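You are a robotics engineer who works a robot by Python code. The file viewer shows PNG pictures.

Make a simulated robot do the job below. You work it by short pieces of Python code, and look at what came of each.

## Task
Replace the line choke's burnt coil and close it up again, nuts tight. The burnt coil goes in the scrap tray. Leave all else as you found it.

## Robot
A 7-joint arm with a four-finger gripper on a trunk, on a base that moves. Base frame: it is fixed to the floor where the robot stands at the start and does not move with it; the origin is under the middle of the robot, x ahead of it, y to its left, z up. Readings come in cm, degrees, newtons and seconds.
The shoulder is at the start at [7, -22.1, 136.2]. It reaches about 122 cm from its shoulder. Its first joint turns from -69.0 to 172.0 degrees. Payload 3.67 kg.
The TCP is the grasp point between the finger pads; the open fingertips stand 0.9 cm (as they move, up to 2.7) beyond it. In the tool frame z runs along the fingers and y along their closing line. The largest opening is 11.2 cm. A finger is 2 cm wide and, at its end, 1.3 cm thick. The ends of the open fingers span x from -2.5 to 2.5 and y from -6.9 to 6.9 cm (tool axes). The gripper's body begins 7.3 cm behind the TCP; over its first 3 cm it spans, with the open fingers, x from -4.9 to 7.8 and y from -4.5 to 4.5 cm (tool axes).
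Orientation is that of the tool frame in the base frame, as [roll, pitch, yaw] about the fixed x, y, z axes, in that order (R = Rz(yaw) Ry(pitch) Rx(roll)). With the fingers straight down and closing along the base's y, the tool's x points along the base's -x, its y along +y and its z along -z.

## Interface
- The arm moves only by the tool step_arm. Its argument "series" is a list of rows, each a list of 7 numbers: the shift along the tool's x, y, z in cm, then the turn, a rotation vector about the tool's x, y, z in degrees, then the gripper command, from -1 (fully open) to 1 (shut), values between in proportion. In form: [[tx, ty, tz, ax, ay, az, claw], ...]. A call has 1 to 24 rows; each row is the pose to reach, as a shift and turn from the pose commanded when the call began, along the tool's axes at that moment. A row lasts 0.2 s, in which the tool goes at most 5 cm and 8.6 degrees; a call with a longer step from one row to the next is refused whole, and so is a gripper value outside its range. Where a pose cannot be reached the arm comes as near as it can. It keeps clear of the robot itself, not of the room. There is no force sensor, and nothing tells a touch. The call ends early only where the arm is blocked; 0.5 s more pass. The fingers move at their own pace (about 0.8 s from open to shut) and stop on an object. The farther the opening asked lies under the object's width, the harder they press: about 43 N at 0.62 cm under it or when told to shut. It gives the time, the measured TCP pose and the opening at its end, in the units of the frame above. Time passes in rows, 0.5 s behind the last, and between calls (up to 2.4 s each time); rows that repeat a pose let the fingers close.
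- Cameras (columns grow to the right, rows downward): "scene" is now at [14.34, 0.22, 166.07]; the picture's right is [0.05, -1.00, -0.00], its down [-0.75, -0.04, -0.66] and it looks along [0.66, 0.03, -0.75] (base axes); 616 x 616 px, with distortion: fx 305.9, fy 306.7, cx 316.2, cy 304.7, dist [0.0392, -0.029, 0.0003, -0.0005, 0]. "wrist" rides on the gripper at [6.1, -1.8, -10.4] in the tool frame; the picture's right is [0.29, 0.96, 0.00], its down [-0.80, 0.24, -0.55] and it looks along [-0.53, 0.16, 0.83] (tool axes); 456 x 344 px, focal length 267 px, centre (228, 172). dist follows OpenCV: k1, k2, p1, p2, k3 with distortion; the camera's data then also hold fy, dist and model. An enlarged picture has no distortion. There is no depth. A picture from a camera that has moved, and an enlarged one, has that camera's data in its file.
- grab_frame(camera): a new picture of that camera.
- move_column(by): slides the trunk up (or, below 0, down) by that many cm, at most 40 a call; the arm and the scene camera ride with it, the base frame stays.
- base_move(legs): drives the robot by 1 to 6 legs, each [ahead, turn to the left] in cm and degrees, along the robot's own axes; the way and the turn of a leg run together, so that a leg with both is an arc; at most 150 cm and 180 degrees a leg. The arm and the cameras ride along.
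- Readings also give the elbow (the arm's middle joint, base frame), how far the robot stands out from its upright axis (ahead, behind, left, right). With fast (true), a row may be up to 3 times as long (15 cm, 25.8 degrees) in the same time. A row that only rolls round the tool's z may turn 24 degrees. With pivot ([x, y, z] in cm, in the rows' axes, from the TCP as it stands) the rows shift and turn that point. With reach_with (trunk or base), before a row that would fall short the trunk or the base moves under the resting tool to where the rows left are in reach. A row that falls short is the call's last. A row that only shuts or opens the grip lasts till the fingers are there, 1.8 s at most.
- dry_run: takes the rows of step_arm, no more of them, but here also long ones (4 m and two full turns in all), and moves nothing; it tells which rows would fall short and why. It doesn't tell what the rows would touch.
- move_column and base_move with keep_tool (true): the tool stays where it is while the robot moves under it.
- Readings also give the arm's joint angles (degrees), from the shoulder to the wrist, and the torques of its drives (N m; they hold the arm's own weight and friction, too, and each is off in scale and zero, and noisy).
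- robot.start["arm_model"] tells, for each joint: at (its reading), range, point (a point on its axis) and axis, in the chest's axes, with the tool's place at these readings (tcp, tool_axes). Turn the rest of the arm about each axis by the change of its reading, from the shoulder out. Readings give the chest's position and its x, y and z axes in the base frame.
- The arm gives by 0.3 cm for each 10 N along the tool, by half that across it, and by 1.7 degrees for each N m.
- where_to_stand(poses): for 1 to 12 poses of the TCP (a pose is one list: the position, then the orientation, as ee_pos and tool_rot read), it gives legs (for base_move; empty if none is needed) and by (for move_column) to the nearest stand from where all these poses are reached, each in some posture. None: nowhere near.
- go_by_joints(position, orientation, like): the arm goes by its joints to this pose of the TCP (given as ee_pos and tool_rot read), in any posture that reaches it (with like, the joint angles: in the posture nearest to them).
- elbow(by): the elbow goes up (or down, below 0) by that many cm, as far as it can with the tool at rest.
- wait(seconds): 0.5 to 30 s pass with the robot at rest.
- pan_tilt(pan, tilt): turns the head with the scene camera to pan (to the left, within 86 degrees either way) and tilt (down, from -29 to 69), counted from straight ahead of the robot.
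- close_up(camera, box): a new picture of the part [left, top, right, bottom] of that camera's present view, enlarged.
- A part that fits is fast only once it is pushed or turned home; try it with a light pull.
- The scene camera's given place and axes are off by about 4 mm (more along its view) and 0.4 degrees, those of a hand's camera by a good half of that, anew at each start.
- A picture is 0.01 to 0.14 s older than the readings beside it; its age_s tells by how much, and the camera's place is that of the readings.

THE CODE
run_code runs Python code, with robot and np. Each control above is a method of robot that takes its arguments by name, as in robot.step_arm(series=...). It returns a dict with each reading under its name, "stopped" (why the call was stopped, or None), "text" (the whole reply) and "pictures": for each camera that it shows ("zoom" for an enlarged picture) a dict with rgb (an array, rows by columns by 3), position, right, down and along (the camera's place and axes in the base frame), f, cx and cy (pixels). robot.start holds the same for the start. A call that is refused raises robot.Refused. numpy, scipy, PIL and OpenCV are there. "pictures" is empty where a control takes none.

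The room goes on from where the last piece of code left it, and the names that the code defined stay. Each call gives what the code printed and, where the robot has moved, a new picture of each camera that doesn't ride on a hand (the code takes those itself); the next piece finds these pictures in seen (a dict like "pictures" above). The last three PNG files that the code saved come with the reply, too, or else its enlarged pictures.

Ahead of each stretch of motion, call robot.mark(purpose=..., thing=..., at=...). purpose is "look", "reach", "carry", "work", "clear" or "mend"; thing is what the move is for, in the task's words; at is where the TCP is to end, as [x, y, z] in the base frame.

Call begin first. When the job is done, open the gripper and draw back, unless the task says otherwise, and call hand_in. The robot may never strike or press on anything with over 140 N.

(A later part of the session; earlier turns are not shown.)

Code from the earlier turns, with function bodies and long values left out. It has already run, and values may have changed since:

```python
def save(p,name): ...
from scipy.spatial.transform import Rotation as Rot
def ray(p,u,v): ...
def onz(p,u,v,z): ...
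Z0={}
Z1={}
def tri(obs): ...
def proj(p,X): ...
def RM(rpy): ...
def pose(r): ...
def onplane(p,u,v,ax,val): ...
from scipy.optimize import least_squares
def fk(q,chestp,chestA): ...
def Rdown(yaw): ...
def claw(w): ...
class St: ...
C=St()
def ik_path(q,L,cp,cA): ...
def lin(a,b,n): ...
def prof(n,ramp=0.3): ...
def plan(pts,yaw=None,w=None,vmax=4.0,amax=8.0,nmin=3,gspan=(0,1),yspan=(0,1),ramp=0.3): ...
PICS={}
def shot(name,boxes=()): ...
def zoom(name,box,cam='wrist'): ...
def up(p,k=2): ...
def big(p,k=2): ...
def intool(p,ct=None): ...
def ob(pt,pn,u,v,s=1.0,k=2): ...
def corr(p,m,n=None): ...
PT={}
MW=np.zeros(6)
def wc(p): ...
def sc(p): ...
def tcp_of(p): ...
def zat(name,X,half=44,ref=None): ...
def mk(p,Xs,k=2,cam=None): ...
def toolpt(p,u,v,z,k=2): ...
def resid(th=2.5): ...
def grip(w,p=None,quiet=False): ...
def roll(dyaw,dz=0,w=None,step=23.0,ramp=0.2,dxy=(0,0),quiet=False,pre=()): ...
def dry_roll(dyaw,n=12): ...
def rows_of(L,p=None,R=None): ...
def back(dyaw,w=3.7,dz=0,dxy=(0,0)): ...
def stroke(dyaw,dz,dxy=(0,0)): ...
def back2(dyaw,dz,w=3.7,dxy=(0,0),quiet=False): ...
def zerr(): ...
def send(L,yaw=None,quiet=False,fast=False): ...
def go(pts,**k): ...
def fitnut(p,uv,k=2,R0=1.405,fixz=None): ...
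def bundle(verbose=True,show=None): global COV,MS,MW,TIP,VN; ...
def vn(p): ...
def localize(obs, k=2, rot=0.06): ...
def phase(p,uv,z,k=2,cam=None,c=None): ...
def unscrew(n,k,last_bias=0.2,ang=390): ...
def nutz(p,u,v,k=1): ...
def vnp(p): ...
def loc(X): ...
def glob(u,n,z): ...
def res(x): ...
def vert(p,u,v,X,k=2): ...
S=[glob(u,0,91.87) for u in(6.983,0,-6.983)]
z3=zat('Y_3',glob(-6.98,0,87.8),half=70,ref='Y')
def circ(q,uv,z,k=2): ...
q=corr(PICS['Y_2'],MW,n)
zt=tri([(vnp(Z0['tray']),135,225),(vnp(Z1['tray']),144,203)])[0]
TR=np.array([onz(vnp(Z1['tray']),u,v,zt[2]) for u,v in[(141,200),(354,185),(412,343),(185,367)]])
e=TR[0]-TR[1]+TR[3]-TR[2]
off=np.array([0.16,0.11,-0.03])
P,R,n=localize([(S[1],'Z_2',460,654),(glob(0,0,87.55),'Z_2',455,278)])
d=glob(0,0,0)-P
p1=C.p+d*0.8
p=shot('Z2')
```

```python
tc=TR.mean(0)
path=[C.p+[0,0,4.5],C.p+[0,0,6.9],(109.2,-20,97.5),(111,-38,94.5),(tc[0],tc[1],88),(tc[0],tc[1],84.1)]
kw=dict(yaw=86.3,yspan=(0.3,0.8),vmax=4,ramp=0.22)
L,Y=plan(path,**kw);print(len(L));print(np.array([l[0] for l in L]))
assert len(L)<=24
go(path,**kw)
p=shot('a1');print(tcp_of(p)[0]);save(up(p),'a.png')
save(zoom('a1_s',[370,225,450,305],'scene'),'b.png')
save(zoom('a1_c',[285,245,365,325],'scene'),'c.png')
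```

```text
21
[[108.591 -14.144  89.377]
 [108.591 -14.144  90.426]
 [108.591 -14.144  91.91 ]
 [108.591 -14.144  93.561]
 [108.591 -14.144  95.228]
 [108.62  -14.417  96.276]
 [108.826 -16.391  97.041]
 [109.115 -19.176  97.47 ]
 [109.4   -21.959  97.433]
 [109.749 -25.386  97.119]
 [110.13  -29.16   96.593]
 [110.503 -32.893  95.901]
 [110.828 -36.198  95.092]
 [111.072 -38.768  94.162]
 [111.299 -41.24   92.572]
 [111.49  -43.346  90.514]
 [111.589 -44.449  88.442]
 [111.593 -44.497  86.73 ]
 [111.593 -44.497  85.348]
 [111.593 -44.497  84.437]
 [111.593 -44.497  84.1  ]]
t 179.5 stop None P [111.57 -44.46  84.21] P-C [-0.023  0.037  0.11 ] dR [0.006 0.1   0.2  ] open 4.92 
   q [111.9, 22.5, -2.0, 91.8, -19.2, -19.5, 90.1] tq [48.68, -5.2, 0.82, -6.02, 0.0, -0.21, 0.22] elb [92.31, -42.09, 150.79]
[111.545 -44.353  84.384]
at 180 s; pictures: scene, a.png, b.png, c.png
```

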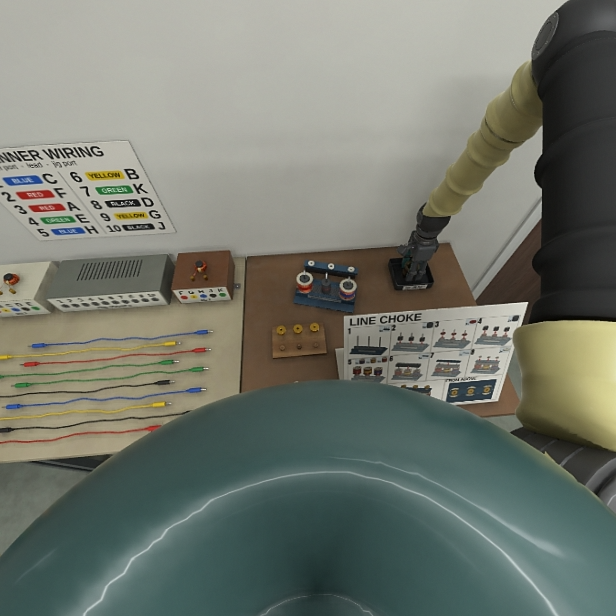

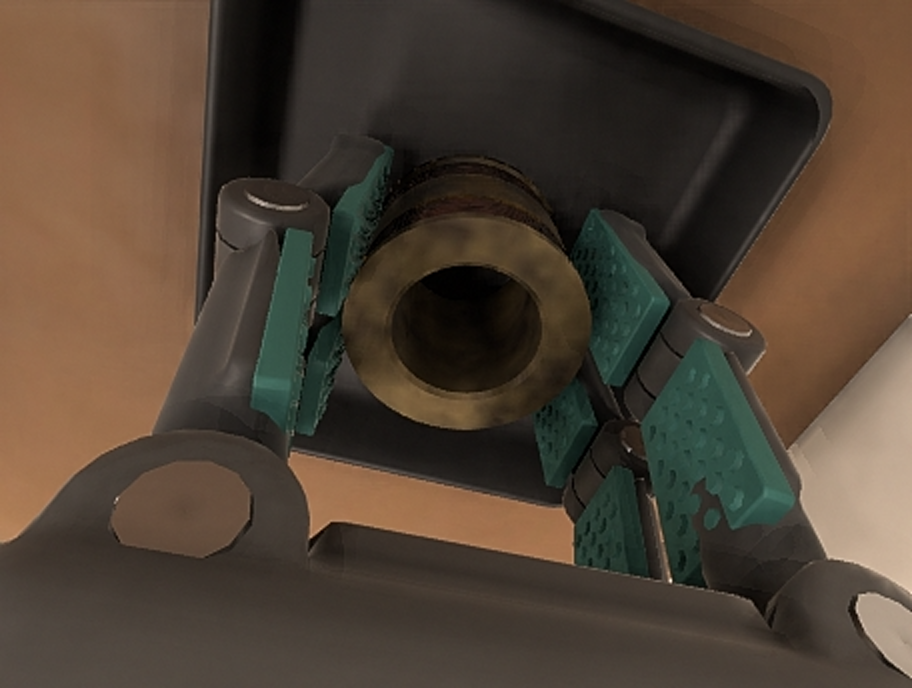

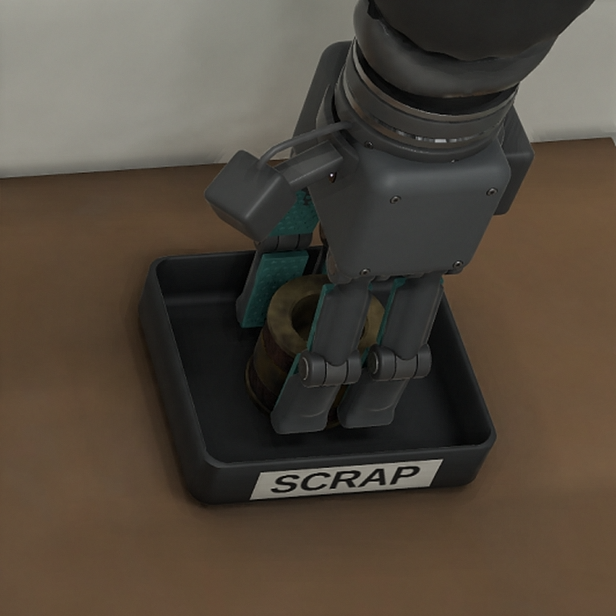

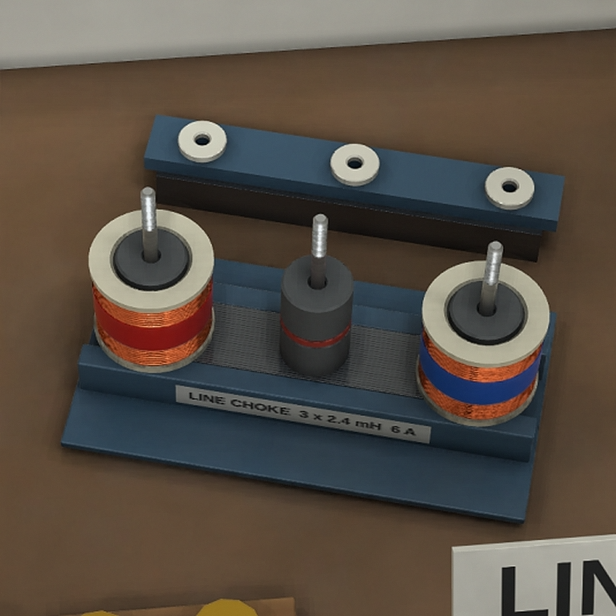

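```python
go([C.p+[0,0,-0.55]],vmax=0.3);print(zerr())
q=vnp(Z0['board'])
for z in (84.2,84.5): print(z,circ(q,[(213,387),(307,389),(260,350),(259,425)],z,1))
print(circ(q,[(213,433),(303,434),(258,471)],80.27,1))
print('coil bottom',vert(PICS['a1_c'],152,366,glob(6.983,-2.6,85),1), vert(PICS['a1_c'],152,308,glob(6.983,-2.6,85),1))
print('card foot',onz(vnp(Z0['board']),463,543,80.27,),onz(vnp(Z0['board']),473,282,80.27),tri([(vnp(Z0['choke']),325,269),(vnp(Z1['ch2']),445,514)]))
```

```text
t 180.2 stop None P [111.56 -44.48  84.2 ] P-C [-0.033  0.017  0.65 ] dR [0.112 0.193 0.2  ] open 4.92 
   q [111.7, 22.5, -2.0, 91.6, -19.1, -19.6, 90.0] tq [39.76, -5.34, 1.36, -3.48, 0.14, -0.23, 0.18] elb [92.26, -42.22, 150.63]
0.7359048925983842
84.2 [76.993 -0.474  2.644]
84.5 [76.764 -0.473  2.635]
[76.59  -0.481  2.597]
coil bottom [108.514  -7.236  83.373] [108.499  -7.372  87.485]
card foot [ 69.803 -11.964  80.27 ] [ 88.822 -13.418  80.27 ] (array([ 84.539, -13.156, 106.588]), array([0.001, 0.001]))
at 180 s; pictures: scene
```

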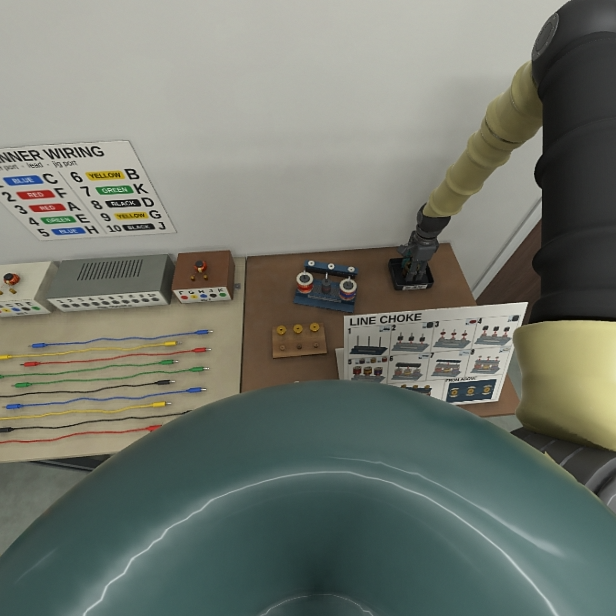

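```python
robot.mark(purpose='clear',thing='burnt coil',at=[111.6,-44.5,90])
send([(C.p+[0,0,0.55],C.R,claw(4.6)),(C.p+[0,0,0.6],C.R,claw(6.4)),(C.p+[0,0,0.6],C.R,claw(6.4))],quiet=True)
robot.mark(purpose='reach',thing='spare yellow coil',at=[76.7,-0.5,83.6])
path=[C.p+[0,0,5],(108,-36,97),(100,-14,99.5),(89,-1.5,96),(76.8,-0.4,90)]
kw=dict(yaw=80,w=6.8,yspan=(0.2,0.8),gspan=(0.2,0.6),vmax=4.6,ramp=0.22)
L,Y=plan(path,**kw);print(len(L));print(np.array([l[0] for l in L]));print(robot.dry_run(series=rows_of(L))['text'])
```

```text
24
[[111.593 -44.497  84.535]
 [111.593 -44.497  85.556]
 [111.593 -44.497  87.107]
 [111.593 -44.497  89.023]
 [111.251 -43.713  91.321]
 [110.293 -41.492  93.81 ]
 [109.044 -38.543  95.91 ]
 [107.831 -35.57   97.113]
 [106.647 -32.159  97.829]
 [105.367 -28.099  98.447]
 [103.976 -23.743  98.944]
 [102.462 -19.443  99.296]
 [100.808 -15.55   99.479]
 [ 98.971 -12.205  99.423]
 [ 96.822  -8.734  98.936]
 [ 94.42   -5.471  98.12 ]
 [ 91.849  -2.909  97.118]
 [ 89.193  -1.539  96.073]
 [ 86.44   -1.085  94.939]
 [ 83.598  -0.741  93.596]
 [ 80.944  -0.527  92.237]
 [ 78.774  -0.429  91.078]
 [ 77.338  -0.402  90.295]
 [ 76.8    -0.4    90.   ]]
would fall short: row 18, 19, 20, 21, 22, 23, 24 (row 18: the arm would meet the robot's body; short by 1.1 cm and 0.0 degrees; another posture of the arm reaches the last pose; with reach_with the robot looks for a place from which the rows are in reach)
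at 181 s; pictures: scene
```

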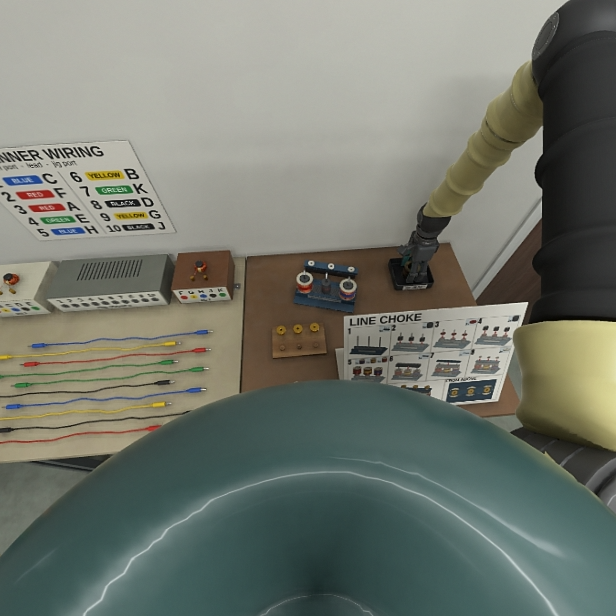

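```python
for yaw in (80,110,140,170):
  for nm,path in dict(hi=[C.p+[0,0,5],(108,-36,97),(100,-14,99.5),(89,-1.5,96),(76.8,-0.4,90)],lo=[C.p+[0,0,5],(107,-36,95),(99,-13,95),(88,-2,91),(76.8,-0.4,89.5)]).items():
    kw=dict(yaw=yaw,w=6.8,yspan=(0.15,0.75),gspan=(0.2,0.6),vmax=4.8,ramp=0.2)
    L,Y=plan(path,**kw)
    L2=L[::2]+[L[-1],(np.array([76.7,-0.5,83.5]),L[-1][1],0)]
    print(yaw,nm,len(L),robot.dry_run(series=rows_of(L2))['text'][:150])
```

```text
80 hi 23 would fall short: row 9, 10, 11, 12, 13, 14 (row 9: the arm would meet the robot's body; short by 1.2 cm and 0.0 degrees; another posture of the arm r
80 lo 23 every row is in reach
110 hi 23 every row is in reach
110 lo 23 every row is in reach
140 hi 23 every row is in reach
140 lo 23 every row is in reach
170 hi 23 every row is in reach
170 lo 23 every row is in reach
at 181 s; pictures: scene
```

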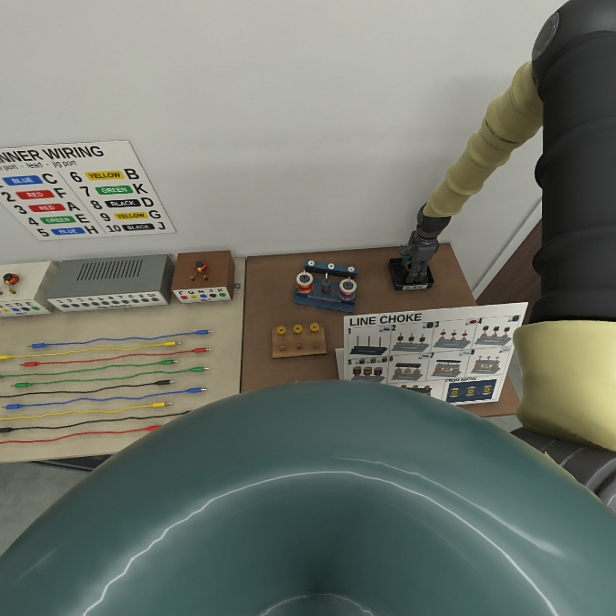

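```python
path=[C.p+[0,0,5],(107.5,-36,96),(99.5,-13.5,97.3),(88.5,-1.5,92.8),(76.8,-0.4,89.5)]
kw=dict(yaw=120,w=6.8,yspan=(0.15,0.75),gspan=(0.2,0.6),vmax=4.7,ramp=0.2)
L,Y=plan(path,**kw);t=robot.dry_run(series=rows_of(L))['text'];print(len(L),t);assert t.startswith('every') and len(L)<=24
go(path,**kw)
p=shot('b1');print(tcp_of(p)[0]);sp=np.array([76.7,-0.48,84.45]);save(mk(p,[sp]),'a.png')
save(mk(zat('b1_c',sp,half=70,ref='b1'),[sp]),'b.png')
save(zoom('b1_s',[370,235,450,315],'scene'),'c.png')
```

```text
24 every row is in reach
t 190.9 stop None P [76.72 -0.52 89.57] P-C [-0.08 -0.12  0.07] dR [-0.173 -0.1   -0.   ] open 6.66 
   q [75.6, 29.3, 65.8, 135.9, -121.8, -78.8, 172.8] tq [36.49, 2.42, 12.85, 9.59, 0.09, 0.02, 0.26] elb [91.5, -44.64, 123.34]
[76.679 -0.575 89.638]
at 191 s; pictures: scene, a.png, b.png, c.png
```

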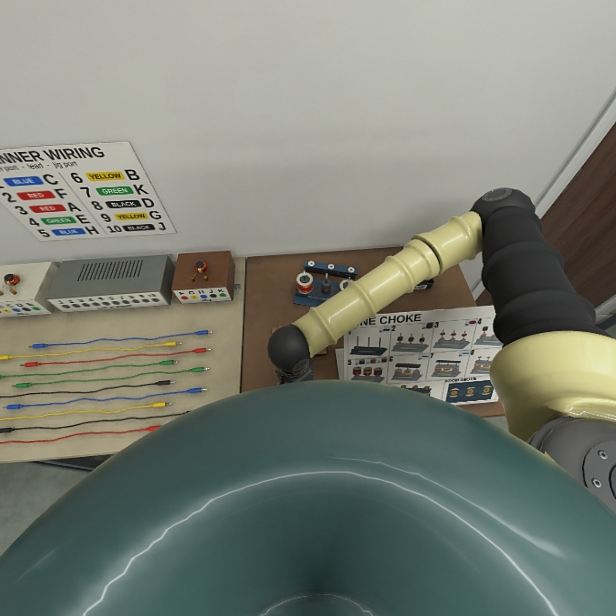

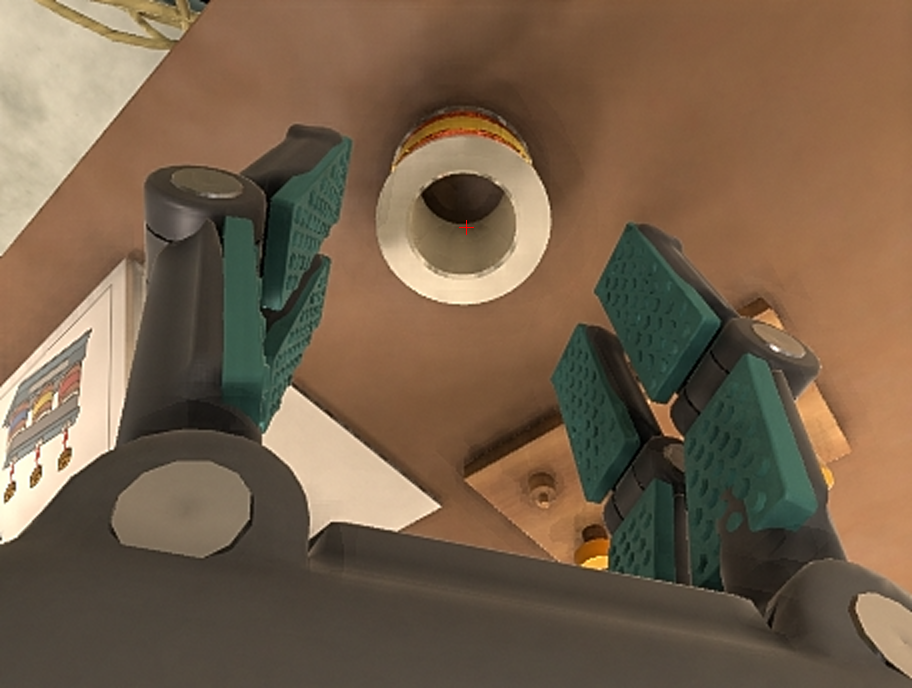

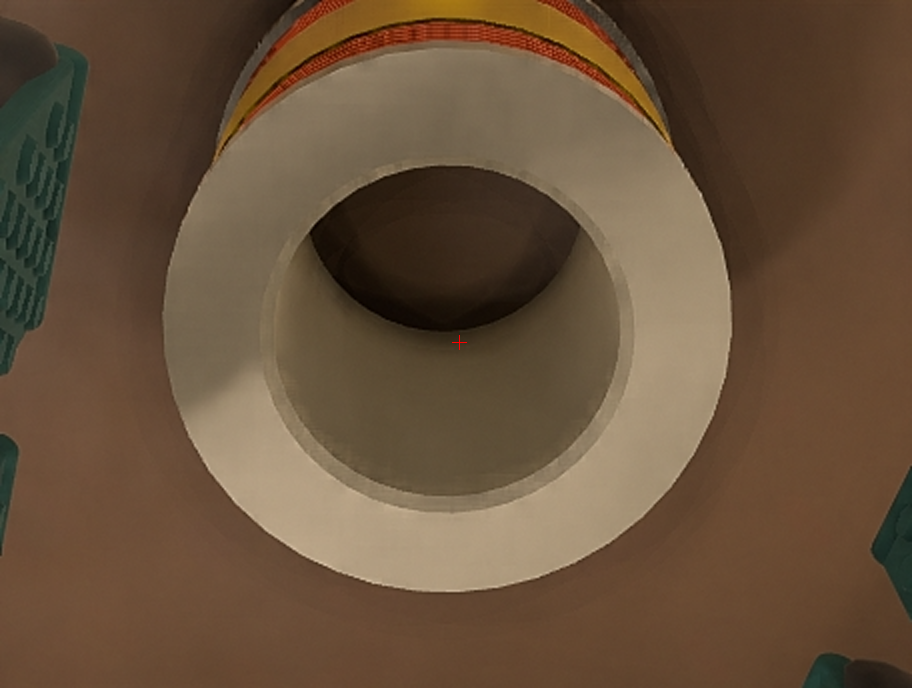

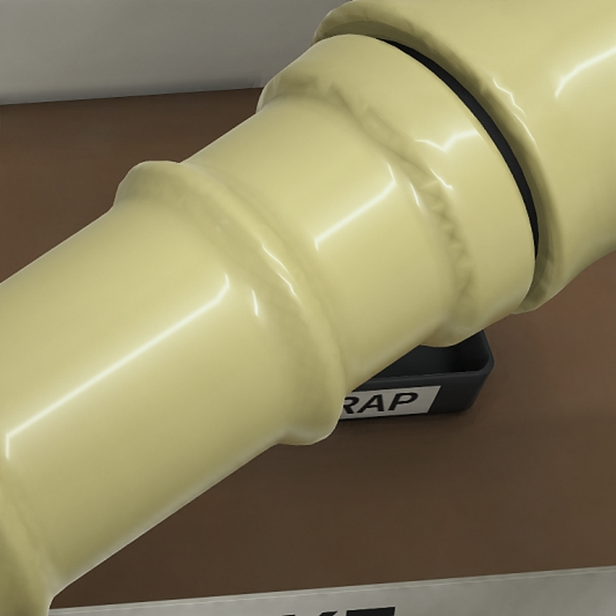

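```python
z=zoom('b1_card',[320,290,520,410],'scene')
save(mk(z,[np.array([84.539,-13.156,106.588]),np.array([88.822,-13.418,80.27]),onz(vnp(Z1['cardR']),0,0,106.6)],1,sc),'a.png')
print(C.r['text'])
cp=np.array(C.r['chest position']);cA=C.r['chest axes'];q0=np.array(C.r['joint angles'])
P_,R_,pts=fk(q0,cp,cA)
def selfmotion(q0,n=60,step=2.0):
    q=q0.copy();out=[];prev=None
    for i in range(n):
        P,RR,pts=fk(q,cp,cA);J=np.zeros((6,7));E=np.zeros(7)
        for k in range(7):
            q2=q.copy();q2[k]+=0.01;P2,R2,p2=fk(q2,cp,cA)
            J[:,k]=np.r_[P2-P,Rot.from_matrix(R2@RR.T).as_rotvec()*30]/0.01;E[k]=(p2[3][2]-pts[3][2])
        v=np.linalg.svd(J)[2][-1]
        v=v*np.sign(v@E if prev is None else v@prev);prev=v
        q=ik_path(q+v*step*3,[(P_,R_)],cp,cA);out.append((q.copy(),fk(q,cp,cA)[2][3]))
    return out
for q,e in selfmotion(q0,40)[::3]: print(np.round(q),np.round(e,1))
```

```text
clock: 190.9
ee_pos: [76.72, -0.52, 89.57]
tool_rot: [-180.0, 0.2, 120.0]
opening: 6.66
joint angles: [75.6, 29.3, 65.8, 135.9, -121.8, -78.8, 172.8]
joint torques: [36.49, 2.42, 12.85, 9.59, 0.09, 0.02, 0.26]
elbow: [91.5, -44.64, 123.34]
joints allow a turn about the tool's z of: [30.0, -300.0]
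trunk travel left (down, up): [-81.0, 3.0]
robot x, y, heading: [39.54, -0.03, 0.0]
stands out: [61.5, 28.0, 30.0, 53.5]
chest position: [39.58, -0.08, 136.31]
chest axes: [[1.0, 0.0008, -0.0002], [-0.0008, 1.0, 0.0002], [0.0002, -0.0002, 1.0]]
head pan, tilt: [-10.0, 56.9]
[  79.   28.   63.  136. -121.  -76.  175.] [ 91.8 -43.5 125.9]
[  88.   23.   53.  136. -120.  -67.  180.] [ 94.6 -39.3 133.1]
[  97.   16.   45.  136. -119.  -57.  187.] [ 96.2 -33.5 140.1]
[ 104.    8.   38.  136. -120.  -47.  194.] [ 96.3 -26.6 146.6]
[ 110.   -1.   33.  136. -123.  -37.  203.] [ 95.1 -19.2 151.8]
[ 115.   -9.   28.  136. -129.  -29.  214.] [ 93.  -12.2 155.3]
[ 118.  -16.   25.  136. -138.  -23.  226.] [ 90.6  -6.6 157.3]
[ 121.  -21.   23.  136. -148.  -20.  239.] [ 88.4  -2.4 158.3]
[ 123.  -25.   22.  136. -159.  -17.  252.] [ 86.4   0.9 158.9]
[ 124.  -28.   21.  136. -170.  -16.  265.] [ 84.6   3.6 159.1]
[ 125.  -31.   19.  136. -182.  -16.  279.] [ 82.9   6.1 159.1]
[ 127.  -35.   18.  136. -194.  -17.  292.] [ 81.    8.6 159. ]
[ 128.  -38.   17.  136. -205.  -18.  305.] [ 78.8  11.2 158.6]
[ 130.  -43.   16.  136. -216.  -21.  318.] [ 76.1  14.2 157.8]
at 191 s; pictures: a.png
```

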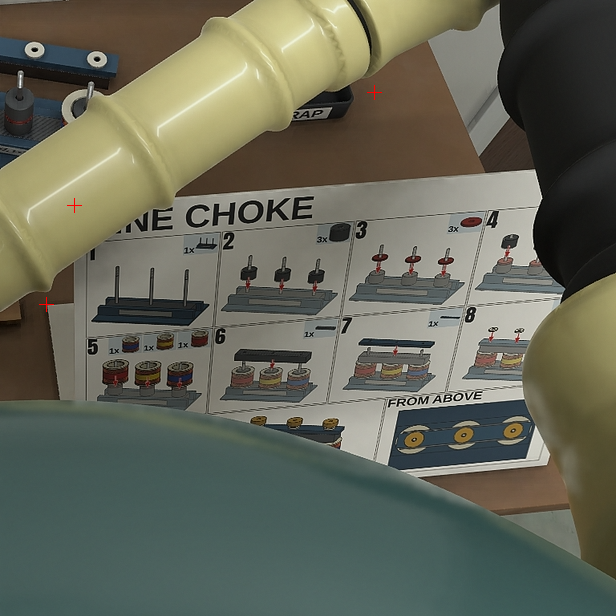

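```python
robot.mark(purpose='mend',thing='spare yellow coil',at=[76.8,-0.4,89.5])
print(dry_roll(70))
roll(70,step=18)
r=robot.elbow(by=float(146-C.r['elbow'][2]));print(r['text']);C.r=r;C.P,C.RM=pose(r)
p=shot('b2');print(tcp_of(p)[0]);save(mk(p,[sp]),'a.png')
save(mk(zat('b2_c',sp,half=70,ref='b2'),[sp]),'b.png')
save(zoom('b2_s',[370,235,450,315],'scene'),'c.png')
```

```text
every row is in reach
t 192.5 stop None P [76.78 -0.65 89.75] P-C [-0.02 -0.25  0.25] dR [ 0.116 -0.081  0.2  ] open 6.66 
   q [87.5, 23.4, 54.3, 136.1, -119.9, -67.3, 109.4] tq [38.37, 0.6, 12.39, 8.2, 0.14, -0.09, 0.23] elb [95.56, -40.15, 132.02]
clock: 194.1
ee_pos: [76.67, -0.45, 89.63]
tool_rot: [179.9, 0.1, -170.1]
opening: 6.66
joint angles: [103.4, 8.7, 38.8, 135.9, -120.3, -47.4, 123.1]
joint torques: [40.23, 2.25, 9.65, 6.36, 0.07, -0.15, 0.18]
elbow: [98.01, -27.7, 145.81]
trunk travel left (down, up): [-81.0, 3.0]
robot x, y, heading: [39.54, -0.03, 0.0]
stands out: [66.2, 28.0, 30.0, 37.0]
chest position: [39.5, 0.06, 136.2]
chest axes: [[1.0, 0.0007, 0.0], [-0.0007, 1.0, -0.0005], [0.0, 0.0005, 1.0]]
head pan, tilt: [-10.0, 56.9]
[76.673 -0.392 89.643]
at 194 s; pictures: scene, a.png, b.png, c.png
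```

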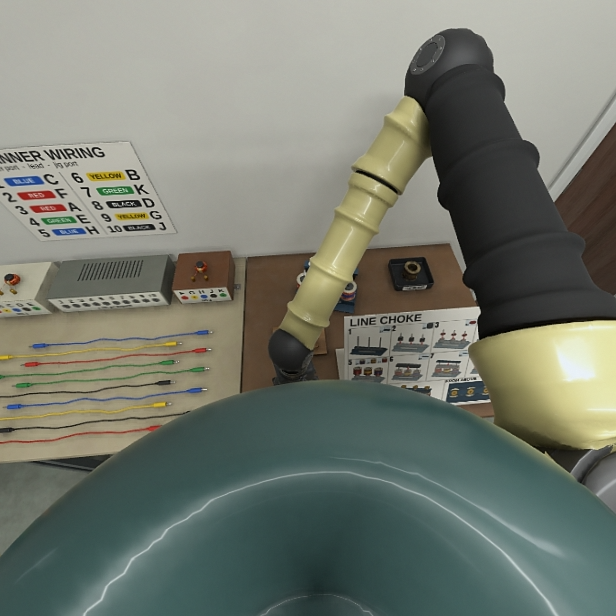

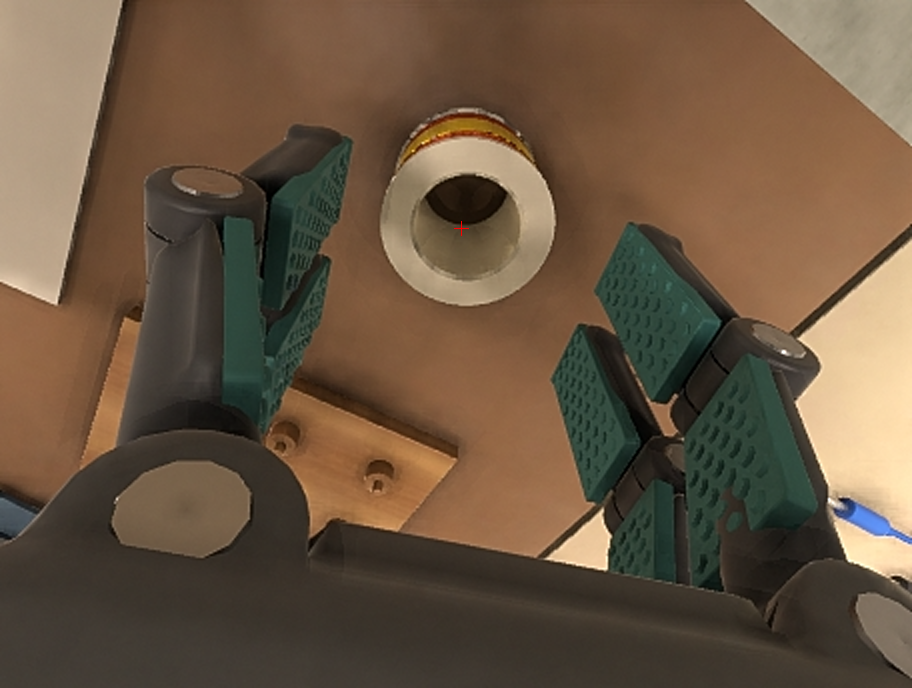

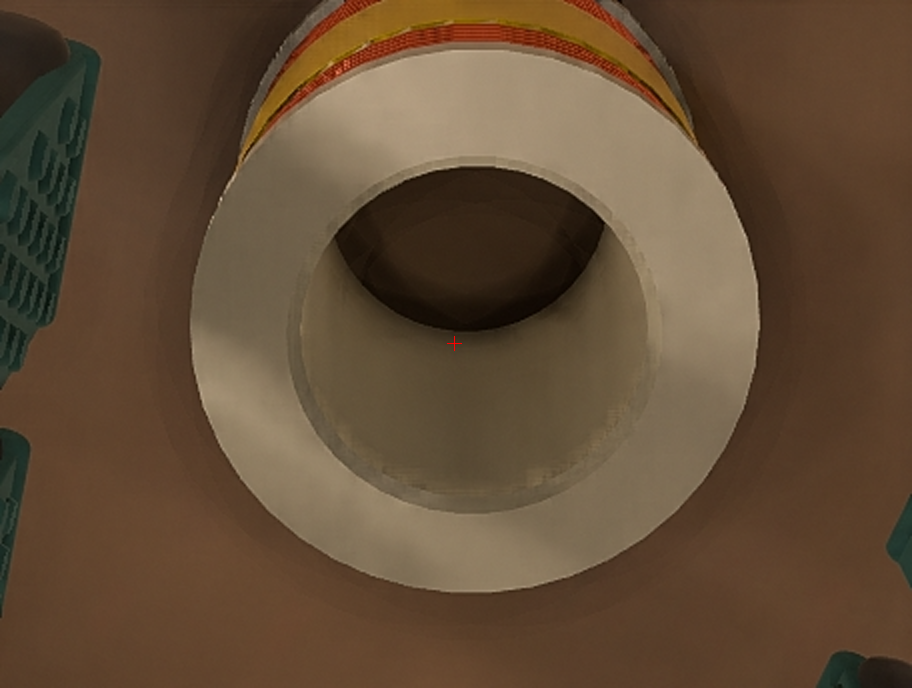

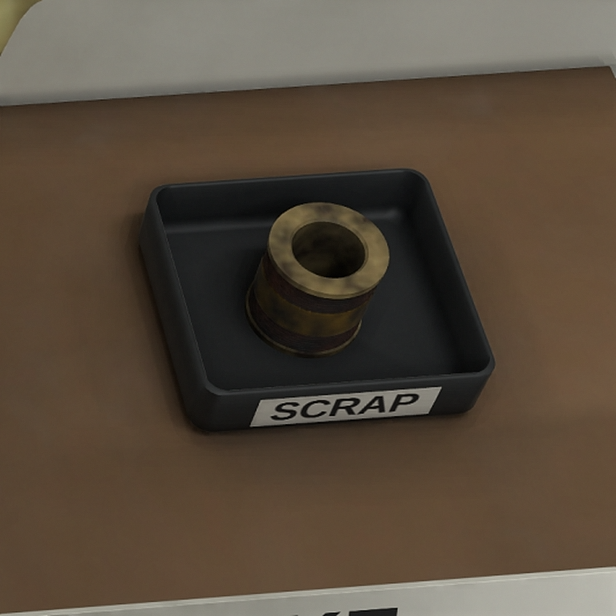

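```python
def fitcirc(p,uv,Rr,z0,k=2):
    q=corr(intool(p),MW)
    def res(x):
        V=np.array([onz(q,u/k,v/k,x[2]) for u,v in uv])[:,:2];return np.linalg.norm(V-x[:2],axis=1)-Rr
    s=least_squares(res,[0,0,z0]);return s.x,np.abs(s.fun).max()
X1,e=fitcirc(PICS['b1_c'],[(163,322),(732,322),(448,47),(448,592)],2.6,5);print(X1,e)
X,e=fitcirc(PICS['b2_c'],[(190,322),(760,322),(475,49),(475,593)],2.6,5);print(X,e)
print(fitcirc(PICS['Z_2'],[(172,240),(739,240),(455,479)],2.6,-1))
P,R=tcp_of(PICS['b2']);print(P+R@X,'b1',tcp_of(PICS['b1'])[0]+tcp_of(PICS['b1'])[1]@X1)
robot.mark(purpose='reach',thing='spare yellow coil',at=[76.7,-0.4,83.6])
d=R@(X-np.array([0,0,-0.9]));print(d)
go([C.p+d],vmax=1.8)
p=shot('b3');print(tcp_of(p)[0]);save(big(zoom('b3_c',PICS['Z_2']['box'])),'a.png')
```

```text
[ 0.183 -0.093  4.835] 0.00022594079428328584
[0.172 0.049 4.856] 0.0029582252502686757
(array([ 0.003, -0.076, -0.857]), np.float64(1.1102230246251565e-14))
[76.519 -0.364 84.787] b1 [76.531 -0.48  84.803]
[-0.15   0.03  -5.756]
t 195.6 stop None P [76.6  -0.45 83.85] P-C [-0.05  -0.08   0.106] dR [ 0.116 -0.081 -0.1  ] open 6.66 
   q [97.0, 7.8, 36.6, 131.7, -125.8, -48.0, 124.5] tq [40.21, 1.64, 9.4, 7.67, -0.01, -0.02, 0.23] elb [98.54, -26.81, 139.6]
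[76.58  -0.475 83.938]
at 196 s; pictures: scene, a.png
```

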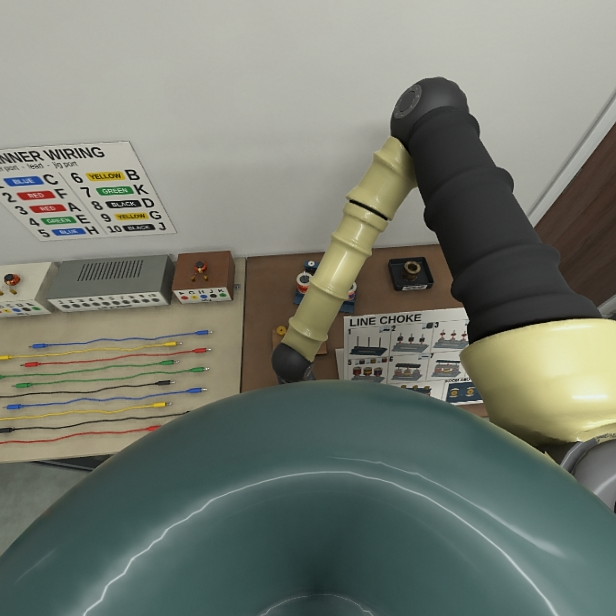

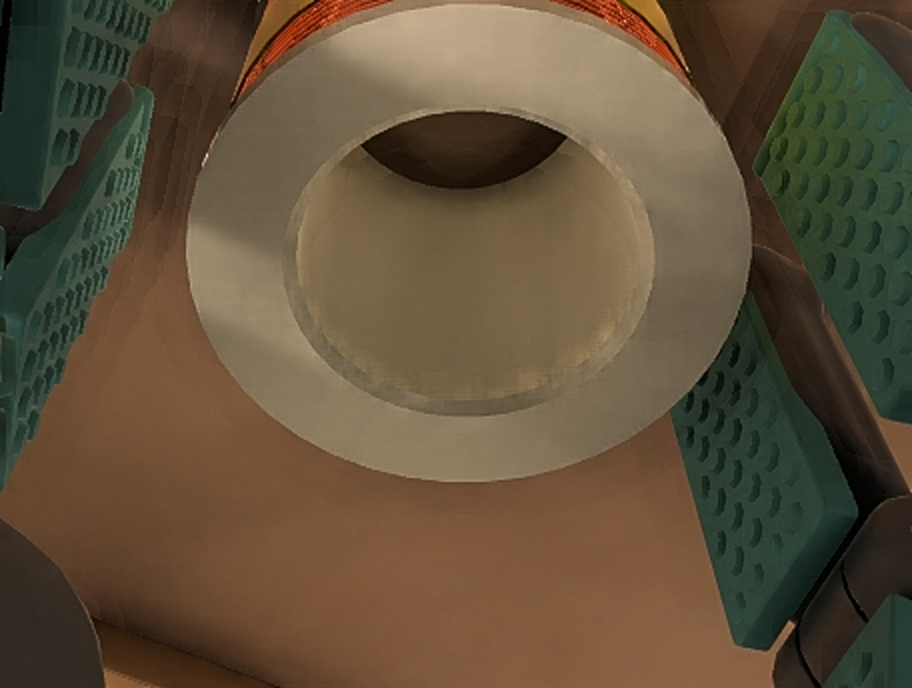

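```python
X,e=fitcirc(PICS['b3_c'],[(187,245),(752,245),(470,5),(470,482)],2.6,-1);print(X,e)
P,R=tcp_of(PICS['b3']);d=R@[X[0],X[1],0];d[2]=0
robot.mark(purpose='carry',thing='spare yellow coil',at=[108.5,-14.2,86.6])
p1=C.p+d*0.7
send([(p1,C.R,claw(5.3)),(p1,C.R,claw(4.8)),(p1,C.R,claw(4.2))])
off=np.array([0.08,0.0,0])
path=[C.p+[0,0,4],(86,1,92.5),(98,-2,97),(106,-10.5,98.2),glob(0,0,96.6)+off]
kw=dict(yaw=249.04,yspan=(0.42,0.95),vmax=3.6,ramp=0.22,amax=8.4)
L,Y=plan(path,**kw);t=robot.dry_run(series=rows_of(L))['text'];print(len(L),t)
def camclear(L):
    a=np.array([84.5,-13.2,106.6]);f=np.array([88.8,-13.4,80.3]);b=np.array([81,-57,106.6]);g=np.array([69.8,-12,80.3])
    pts=np.vstack([np.linspace(a,f,30),np.linspace(a,b,45),np.linspace(a,g,30)])
    return min(np.linalg.norm(pts-(p+R@c),axis=1).min()-r for p,R,_ in L for c,r in(([7,-2,-11],3),([0,0,-10],6.6),([0,0,-22],5.5)))
print('clear',camclear(L));assert t.startswith('every') and len(L)<=24 and camclear(L)>3
go(path,**kw)
p=shot('c1');print(tcp_of(p)[0]);save(mk(p,S),'a.png')
save(big(zoom('c1_c',PICS['Z_2']['box'])),'b.png')
save(zoom('c1_s',[285,235,365,315],'scene'),'c.png')
```

```text
[-0.026  0.067 -0.833] 0.004589250640115949
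t 196.6 stop None P [76.44 -0.26 83.9 ] P-C [-0.22   0.061  0.156] dR [ 0.214 -0.064  0.   ] open 5.06 
   q [96.9, 7.8, 36.6, 131.7, -125.9, -48.0, 124.6] tq [40.32, 1.16, 8.96, 6.8, 0.22, -0.34, 0.22] elb [98.65, -27.06, 139.55]
19 every row is in reach
clear 5.7182509823845855
t 200.7 stop None P [108.55 -14.23  96.71] P-C [-0.02  0.01  0.11] dR [ 0.036  0.093 -0.24 ] open 5.06 
   q [112.3, 28.7, 38.2, 107.9, -79.7, -46.5, -2.9] tq [49.25, -3.14, 13.81, -2.69, 0.0, -0.01, 0.22] elb [90.97, -44.93, 151.56]
[108.511 -14.294  96.645]
at 201 s; pictures: scene, a.png, b.png, c.png
```

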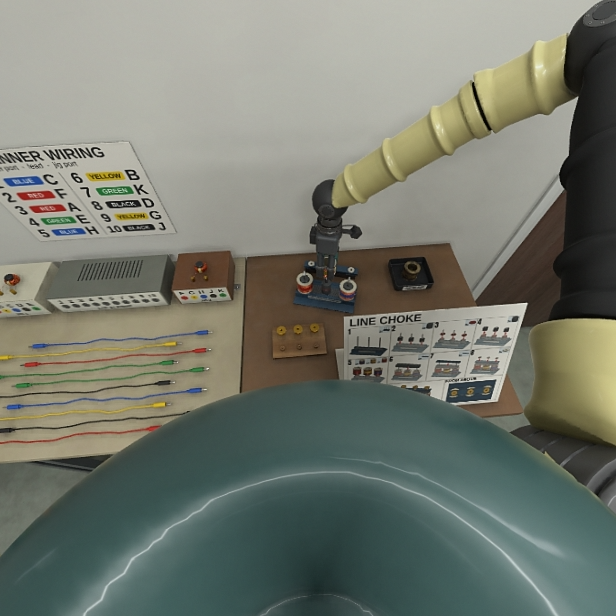

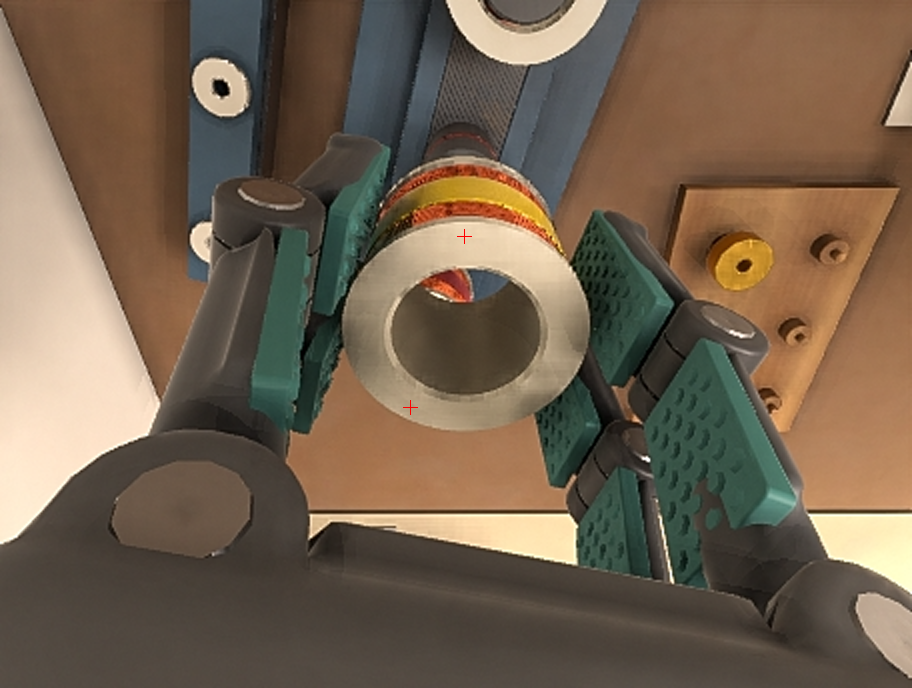

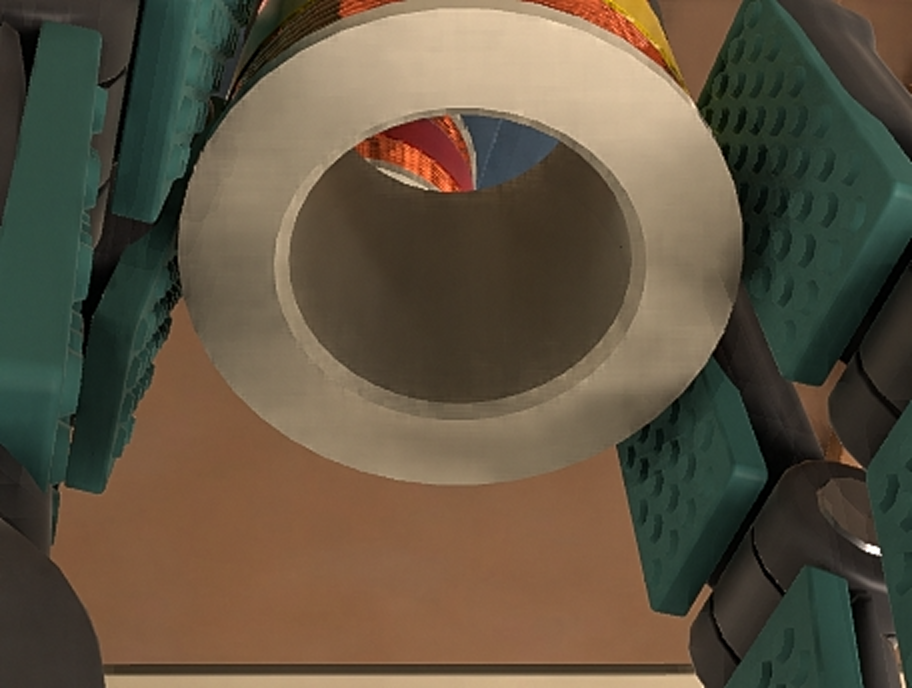

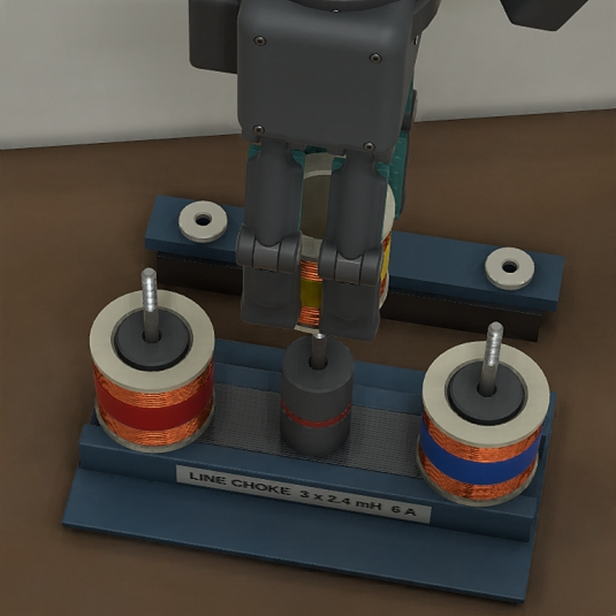

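```python
XC,e=fitcirc(PICS['c1_c'],[(179,250),(743,250),(460,9),(460,485)],2.6,-1);print(XC,e)
qq=corr(intool(PICS['c1_c']),MW)
for z in(3.4,3.5,3.6): print(z,circ(qq,[(356,145),(455,192),(558,141)],z))
go([C.p+[0.0,0.02,-5.1]],vmax=1.8)
p=shot('c2');print(tcp_of(p)[0]);save(mk(p,S),'a.png')
save(mk(zoom('c2_c',PICS['Z_2']['box']),S),'b.png')
save(mk(zat('c2_p',PT['pF3'],half=60,ref='c2'),[PT['pF3'],PT['pF2']]),'c.png')
```

```text
[-0.079  0.002 -0.841] 0.0025846458772567082
3.4 [-0.033 -0.019  1.497]
3.5 [-0.076 -0.005  1.508]
3.6 [-0.118  0.008  1.519]
t 202.0 stop None P [108.36 -14.26  91.62] P-C [-0.21 -0.04  0.12] dR [0.2   0.245 0.26 ] open 5.06 
   q [108.2, 27.1, 36.9, 105.7, -82.7, -43.6, -1.7] tq [49.97, -2.05, 13.49, -1.92, 0.0, -0.06, 0.21] elb [92.18, -43.72, 148.04]
[108.482 -14.123  91.624]
at 202 s; pictures: scene, a.png, b.png, c.png
```

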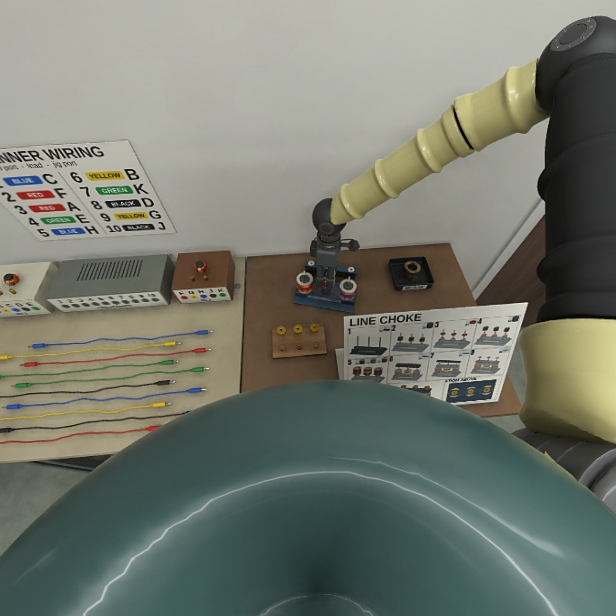

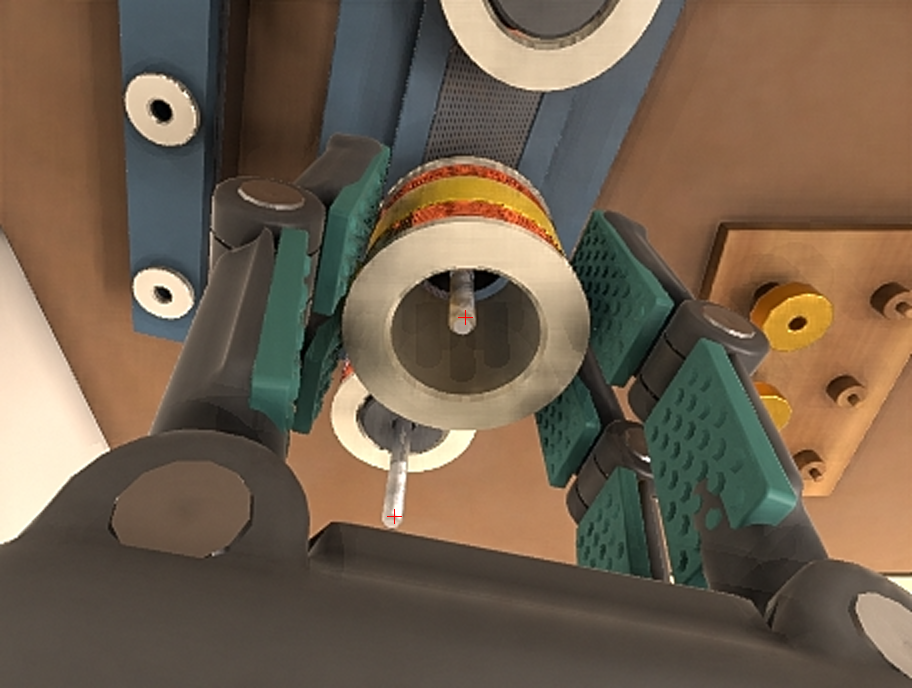

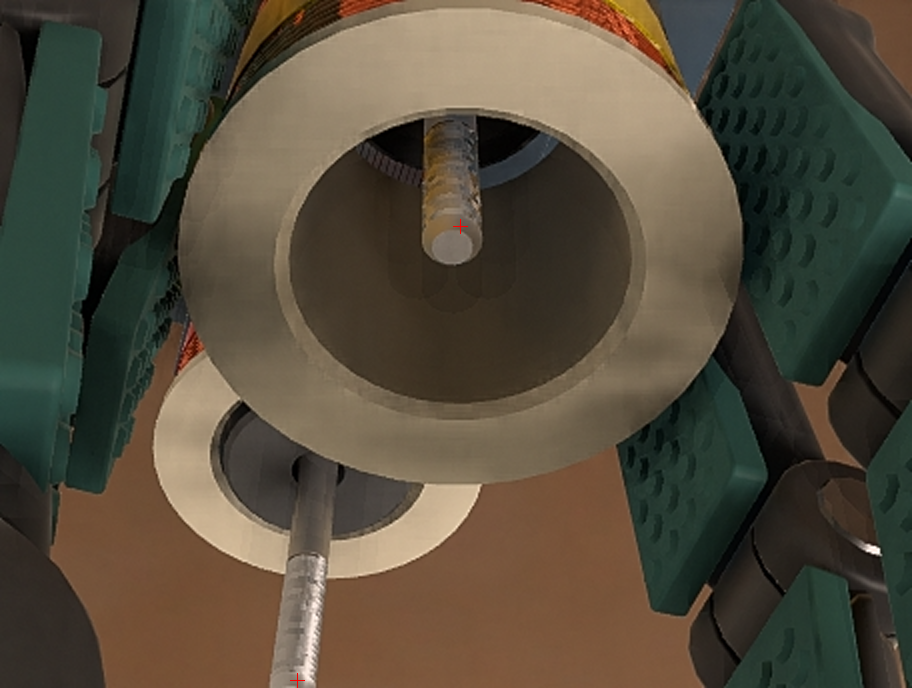

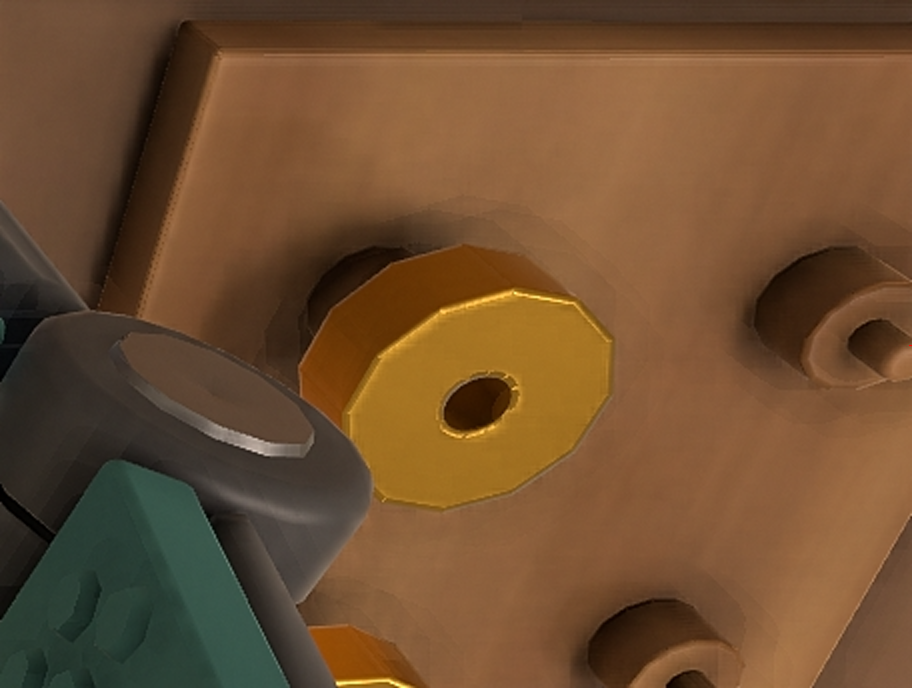

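```python
P,R,n=localize([(S[1],'c2_c',452,246),(S[0],'c2',393,521)])
miss=glob(0,0,87.6)-(P+R@[XC[0],XC[1],3.6]);print(miss)
d=np.array([miss[0],miss[1],0]);assert np.abs(d).max()<0.3
zt=87.5+XC[2]  # TCP height with the coil's top where the old one's was
go([C.p+d+[0,0,-0.2],C.p+d+[0,0,-1.2],C.p+d+[0,0,zt+0.05-P[2]]],vmax=0.6);print(zerr())
p=shot('c3');print(tcp_of(p)[0])
save(mk(zoom('c3_c',PICS['Z_2']['box']),S),'a.png')
save(zoom('c3_s',[285,235,365,315],'scene'),'c.png')
```

```text
loc [-0.079 -0.14  -0.069 -0.021  0.009  0.003] max res 1.9931685015371838 P [108.401 -14.266  91.553] P-C [-0.169 -0.046  0.053]
[ 0.072 -0.061 -0.353]
t 205.0 stop None P [108.57 -14.22  86.74] P-C [-0.071  0.061  0.084] dR [0.294 0.209 0.261] open 5.06 
   q [104.4, 25.4, 35.7, 103.0, -84.8, -40.9, -0.6] tq [50.59, -1.48, 12.65, -1.49, -0.03, -0.01, 0.27] elb [93.9, -42.55, 145.19]
0.057872593513721426
[108.62  -14.218  86.687]
at 205 s; pictures: scene, a.png, c.png
```

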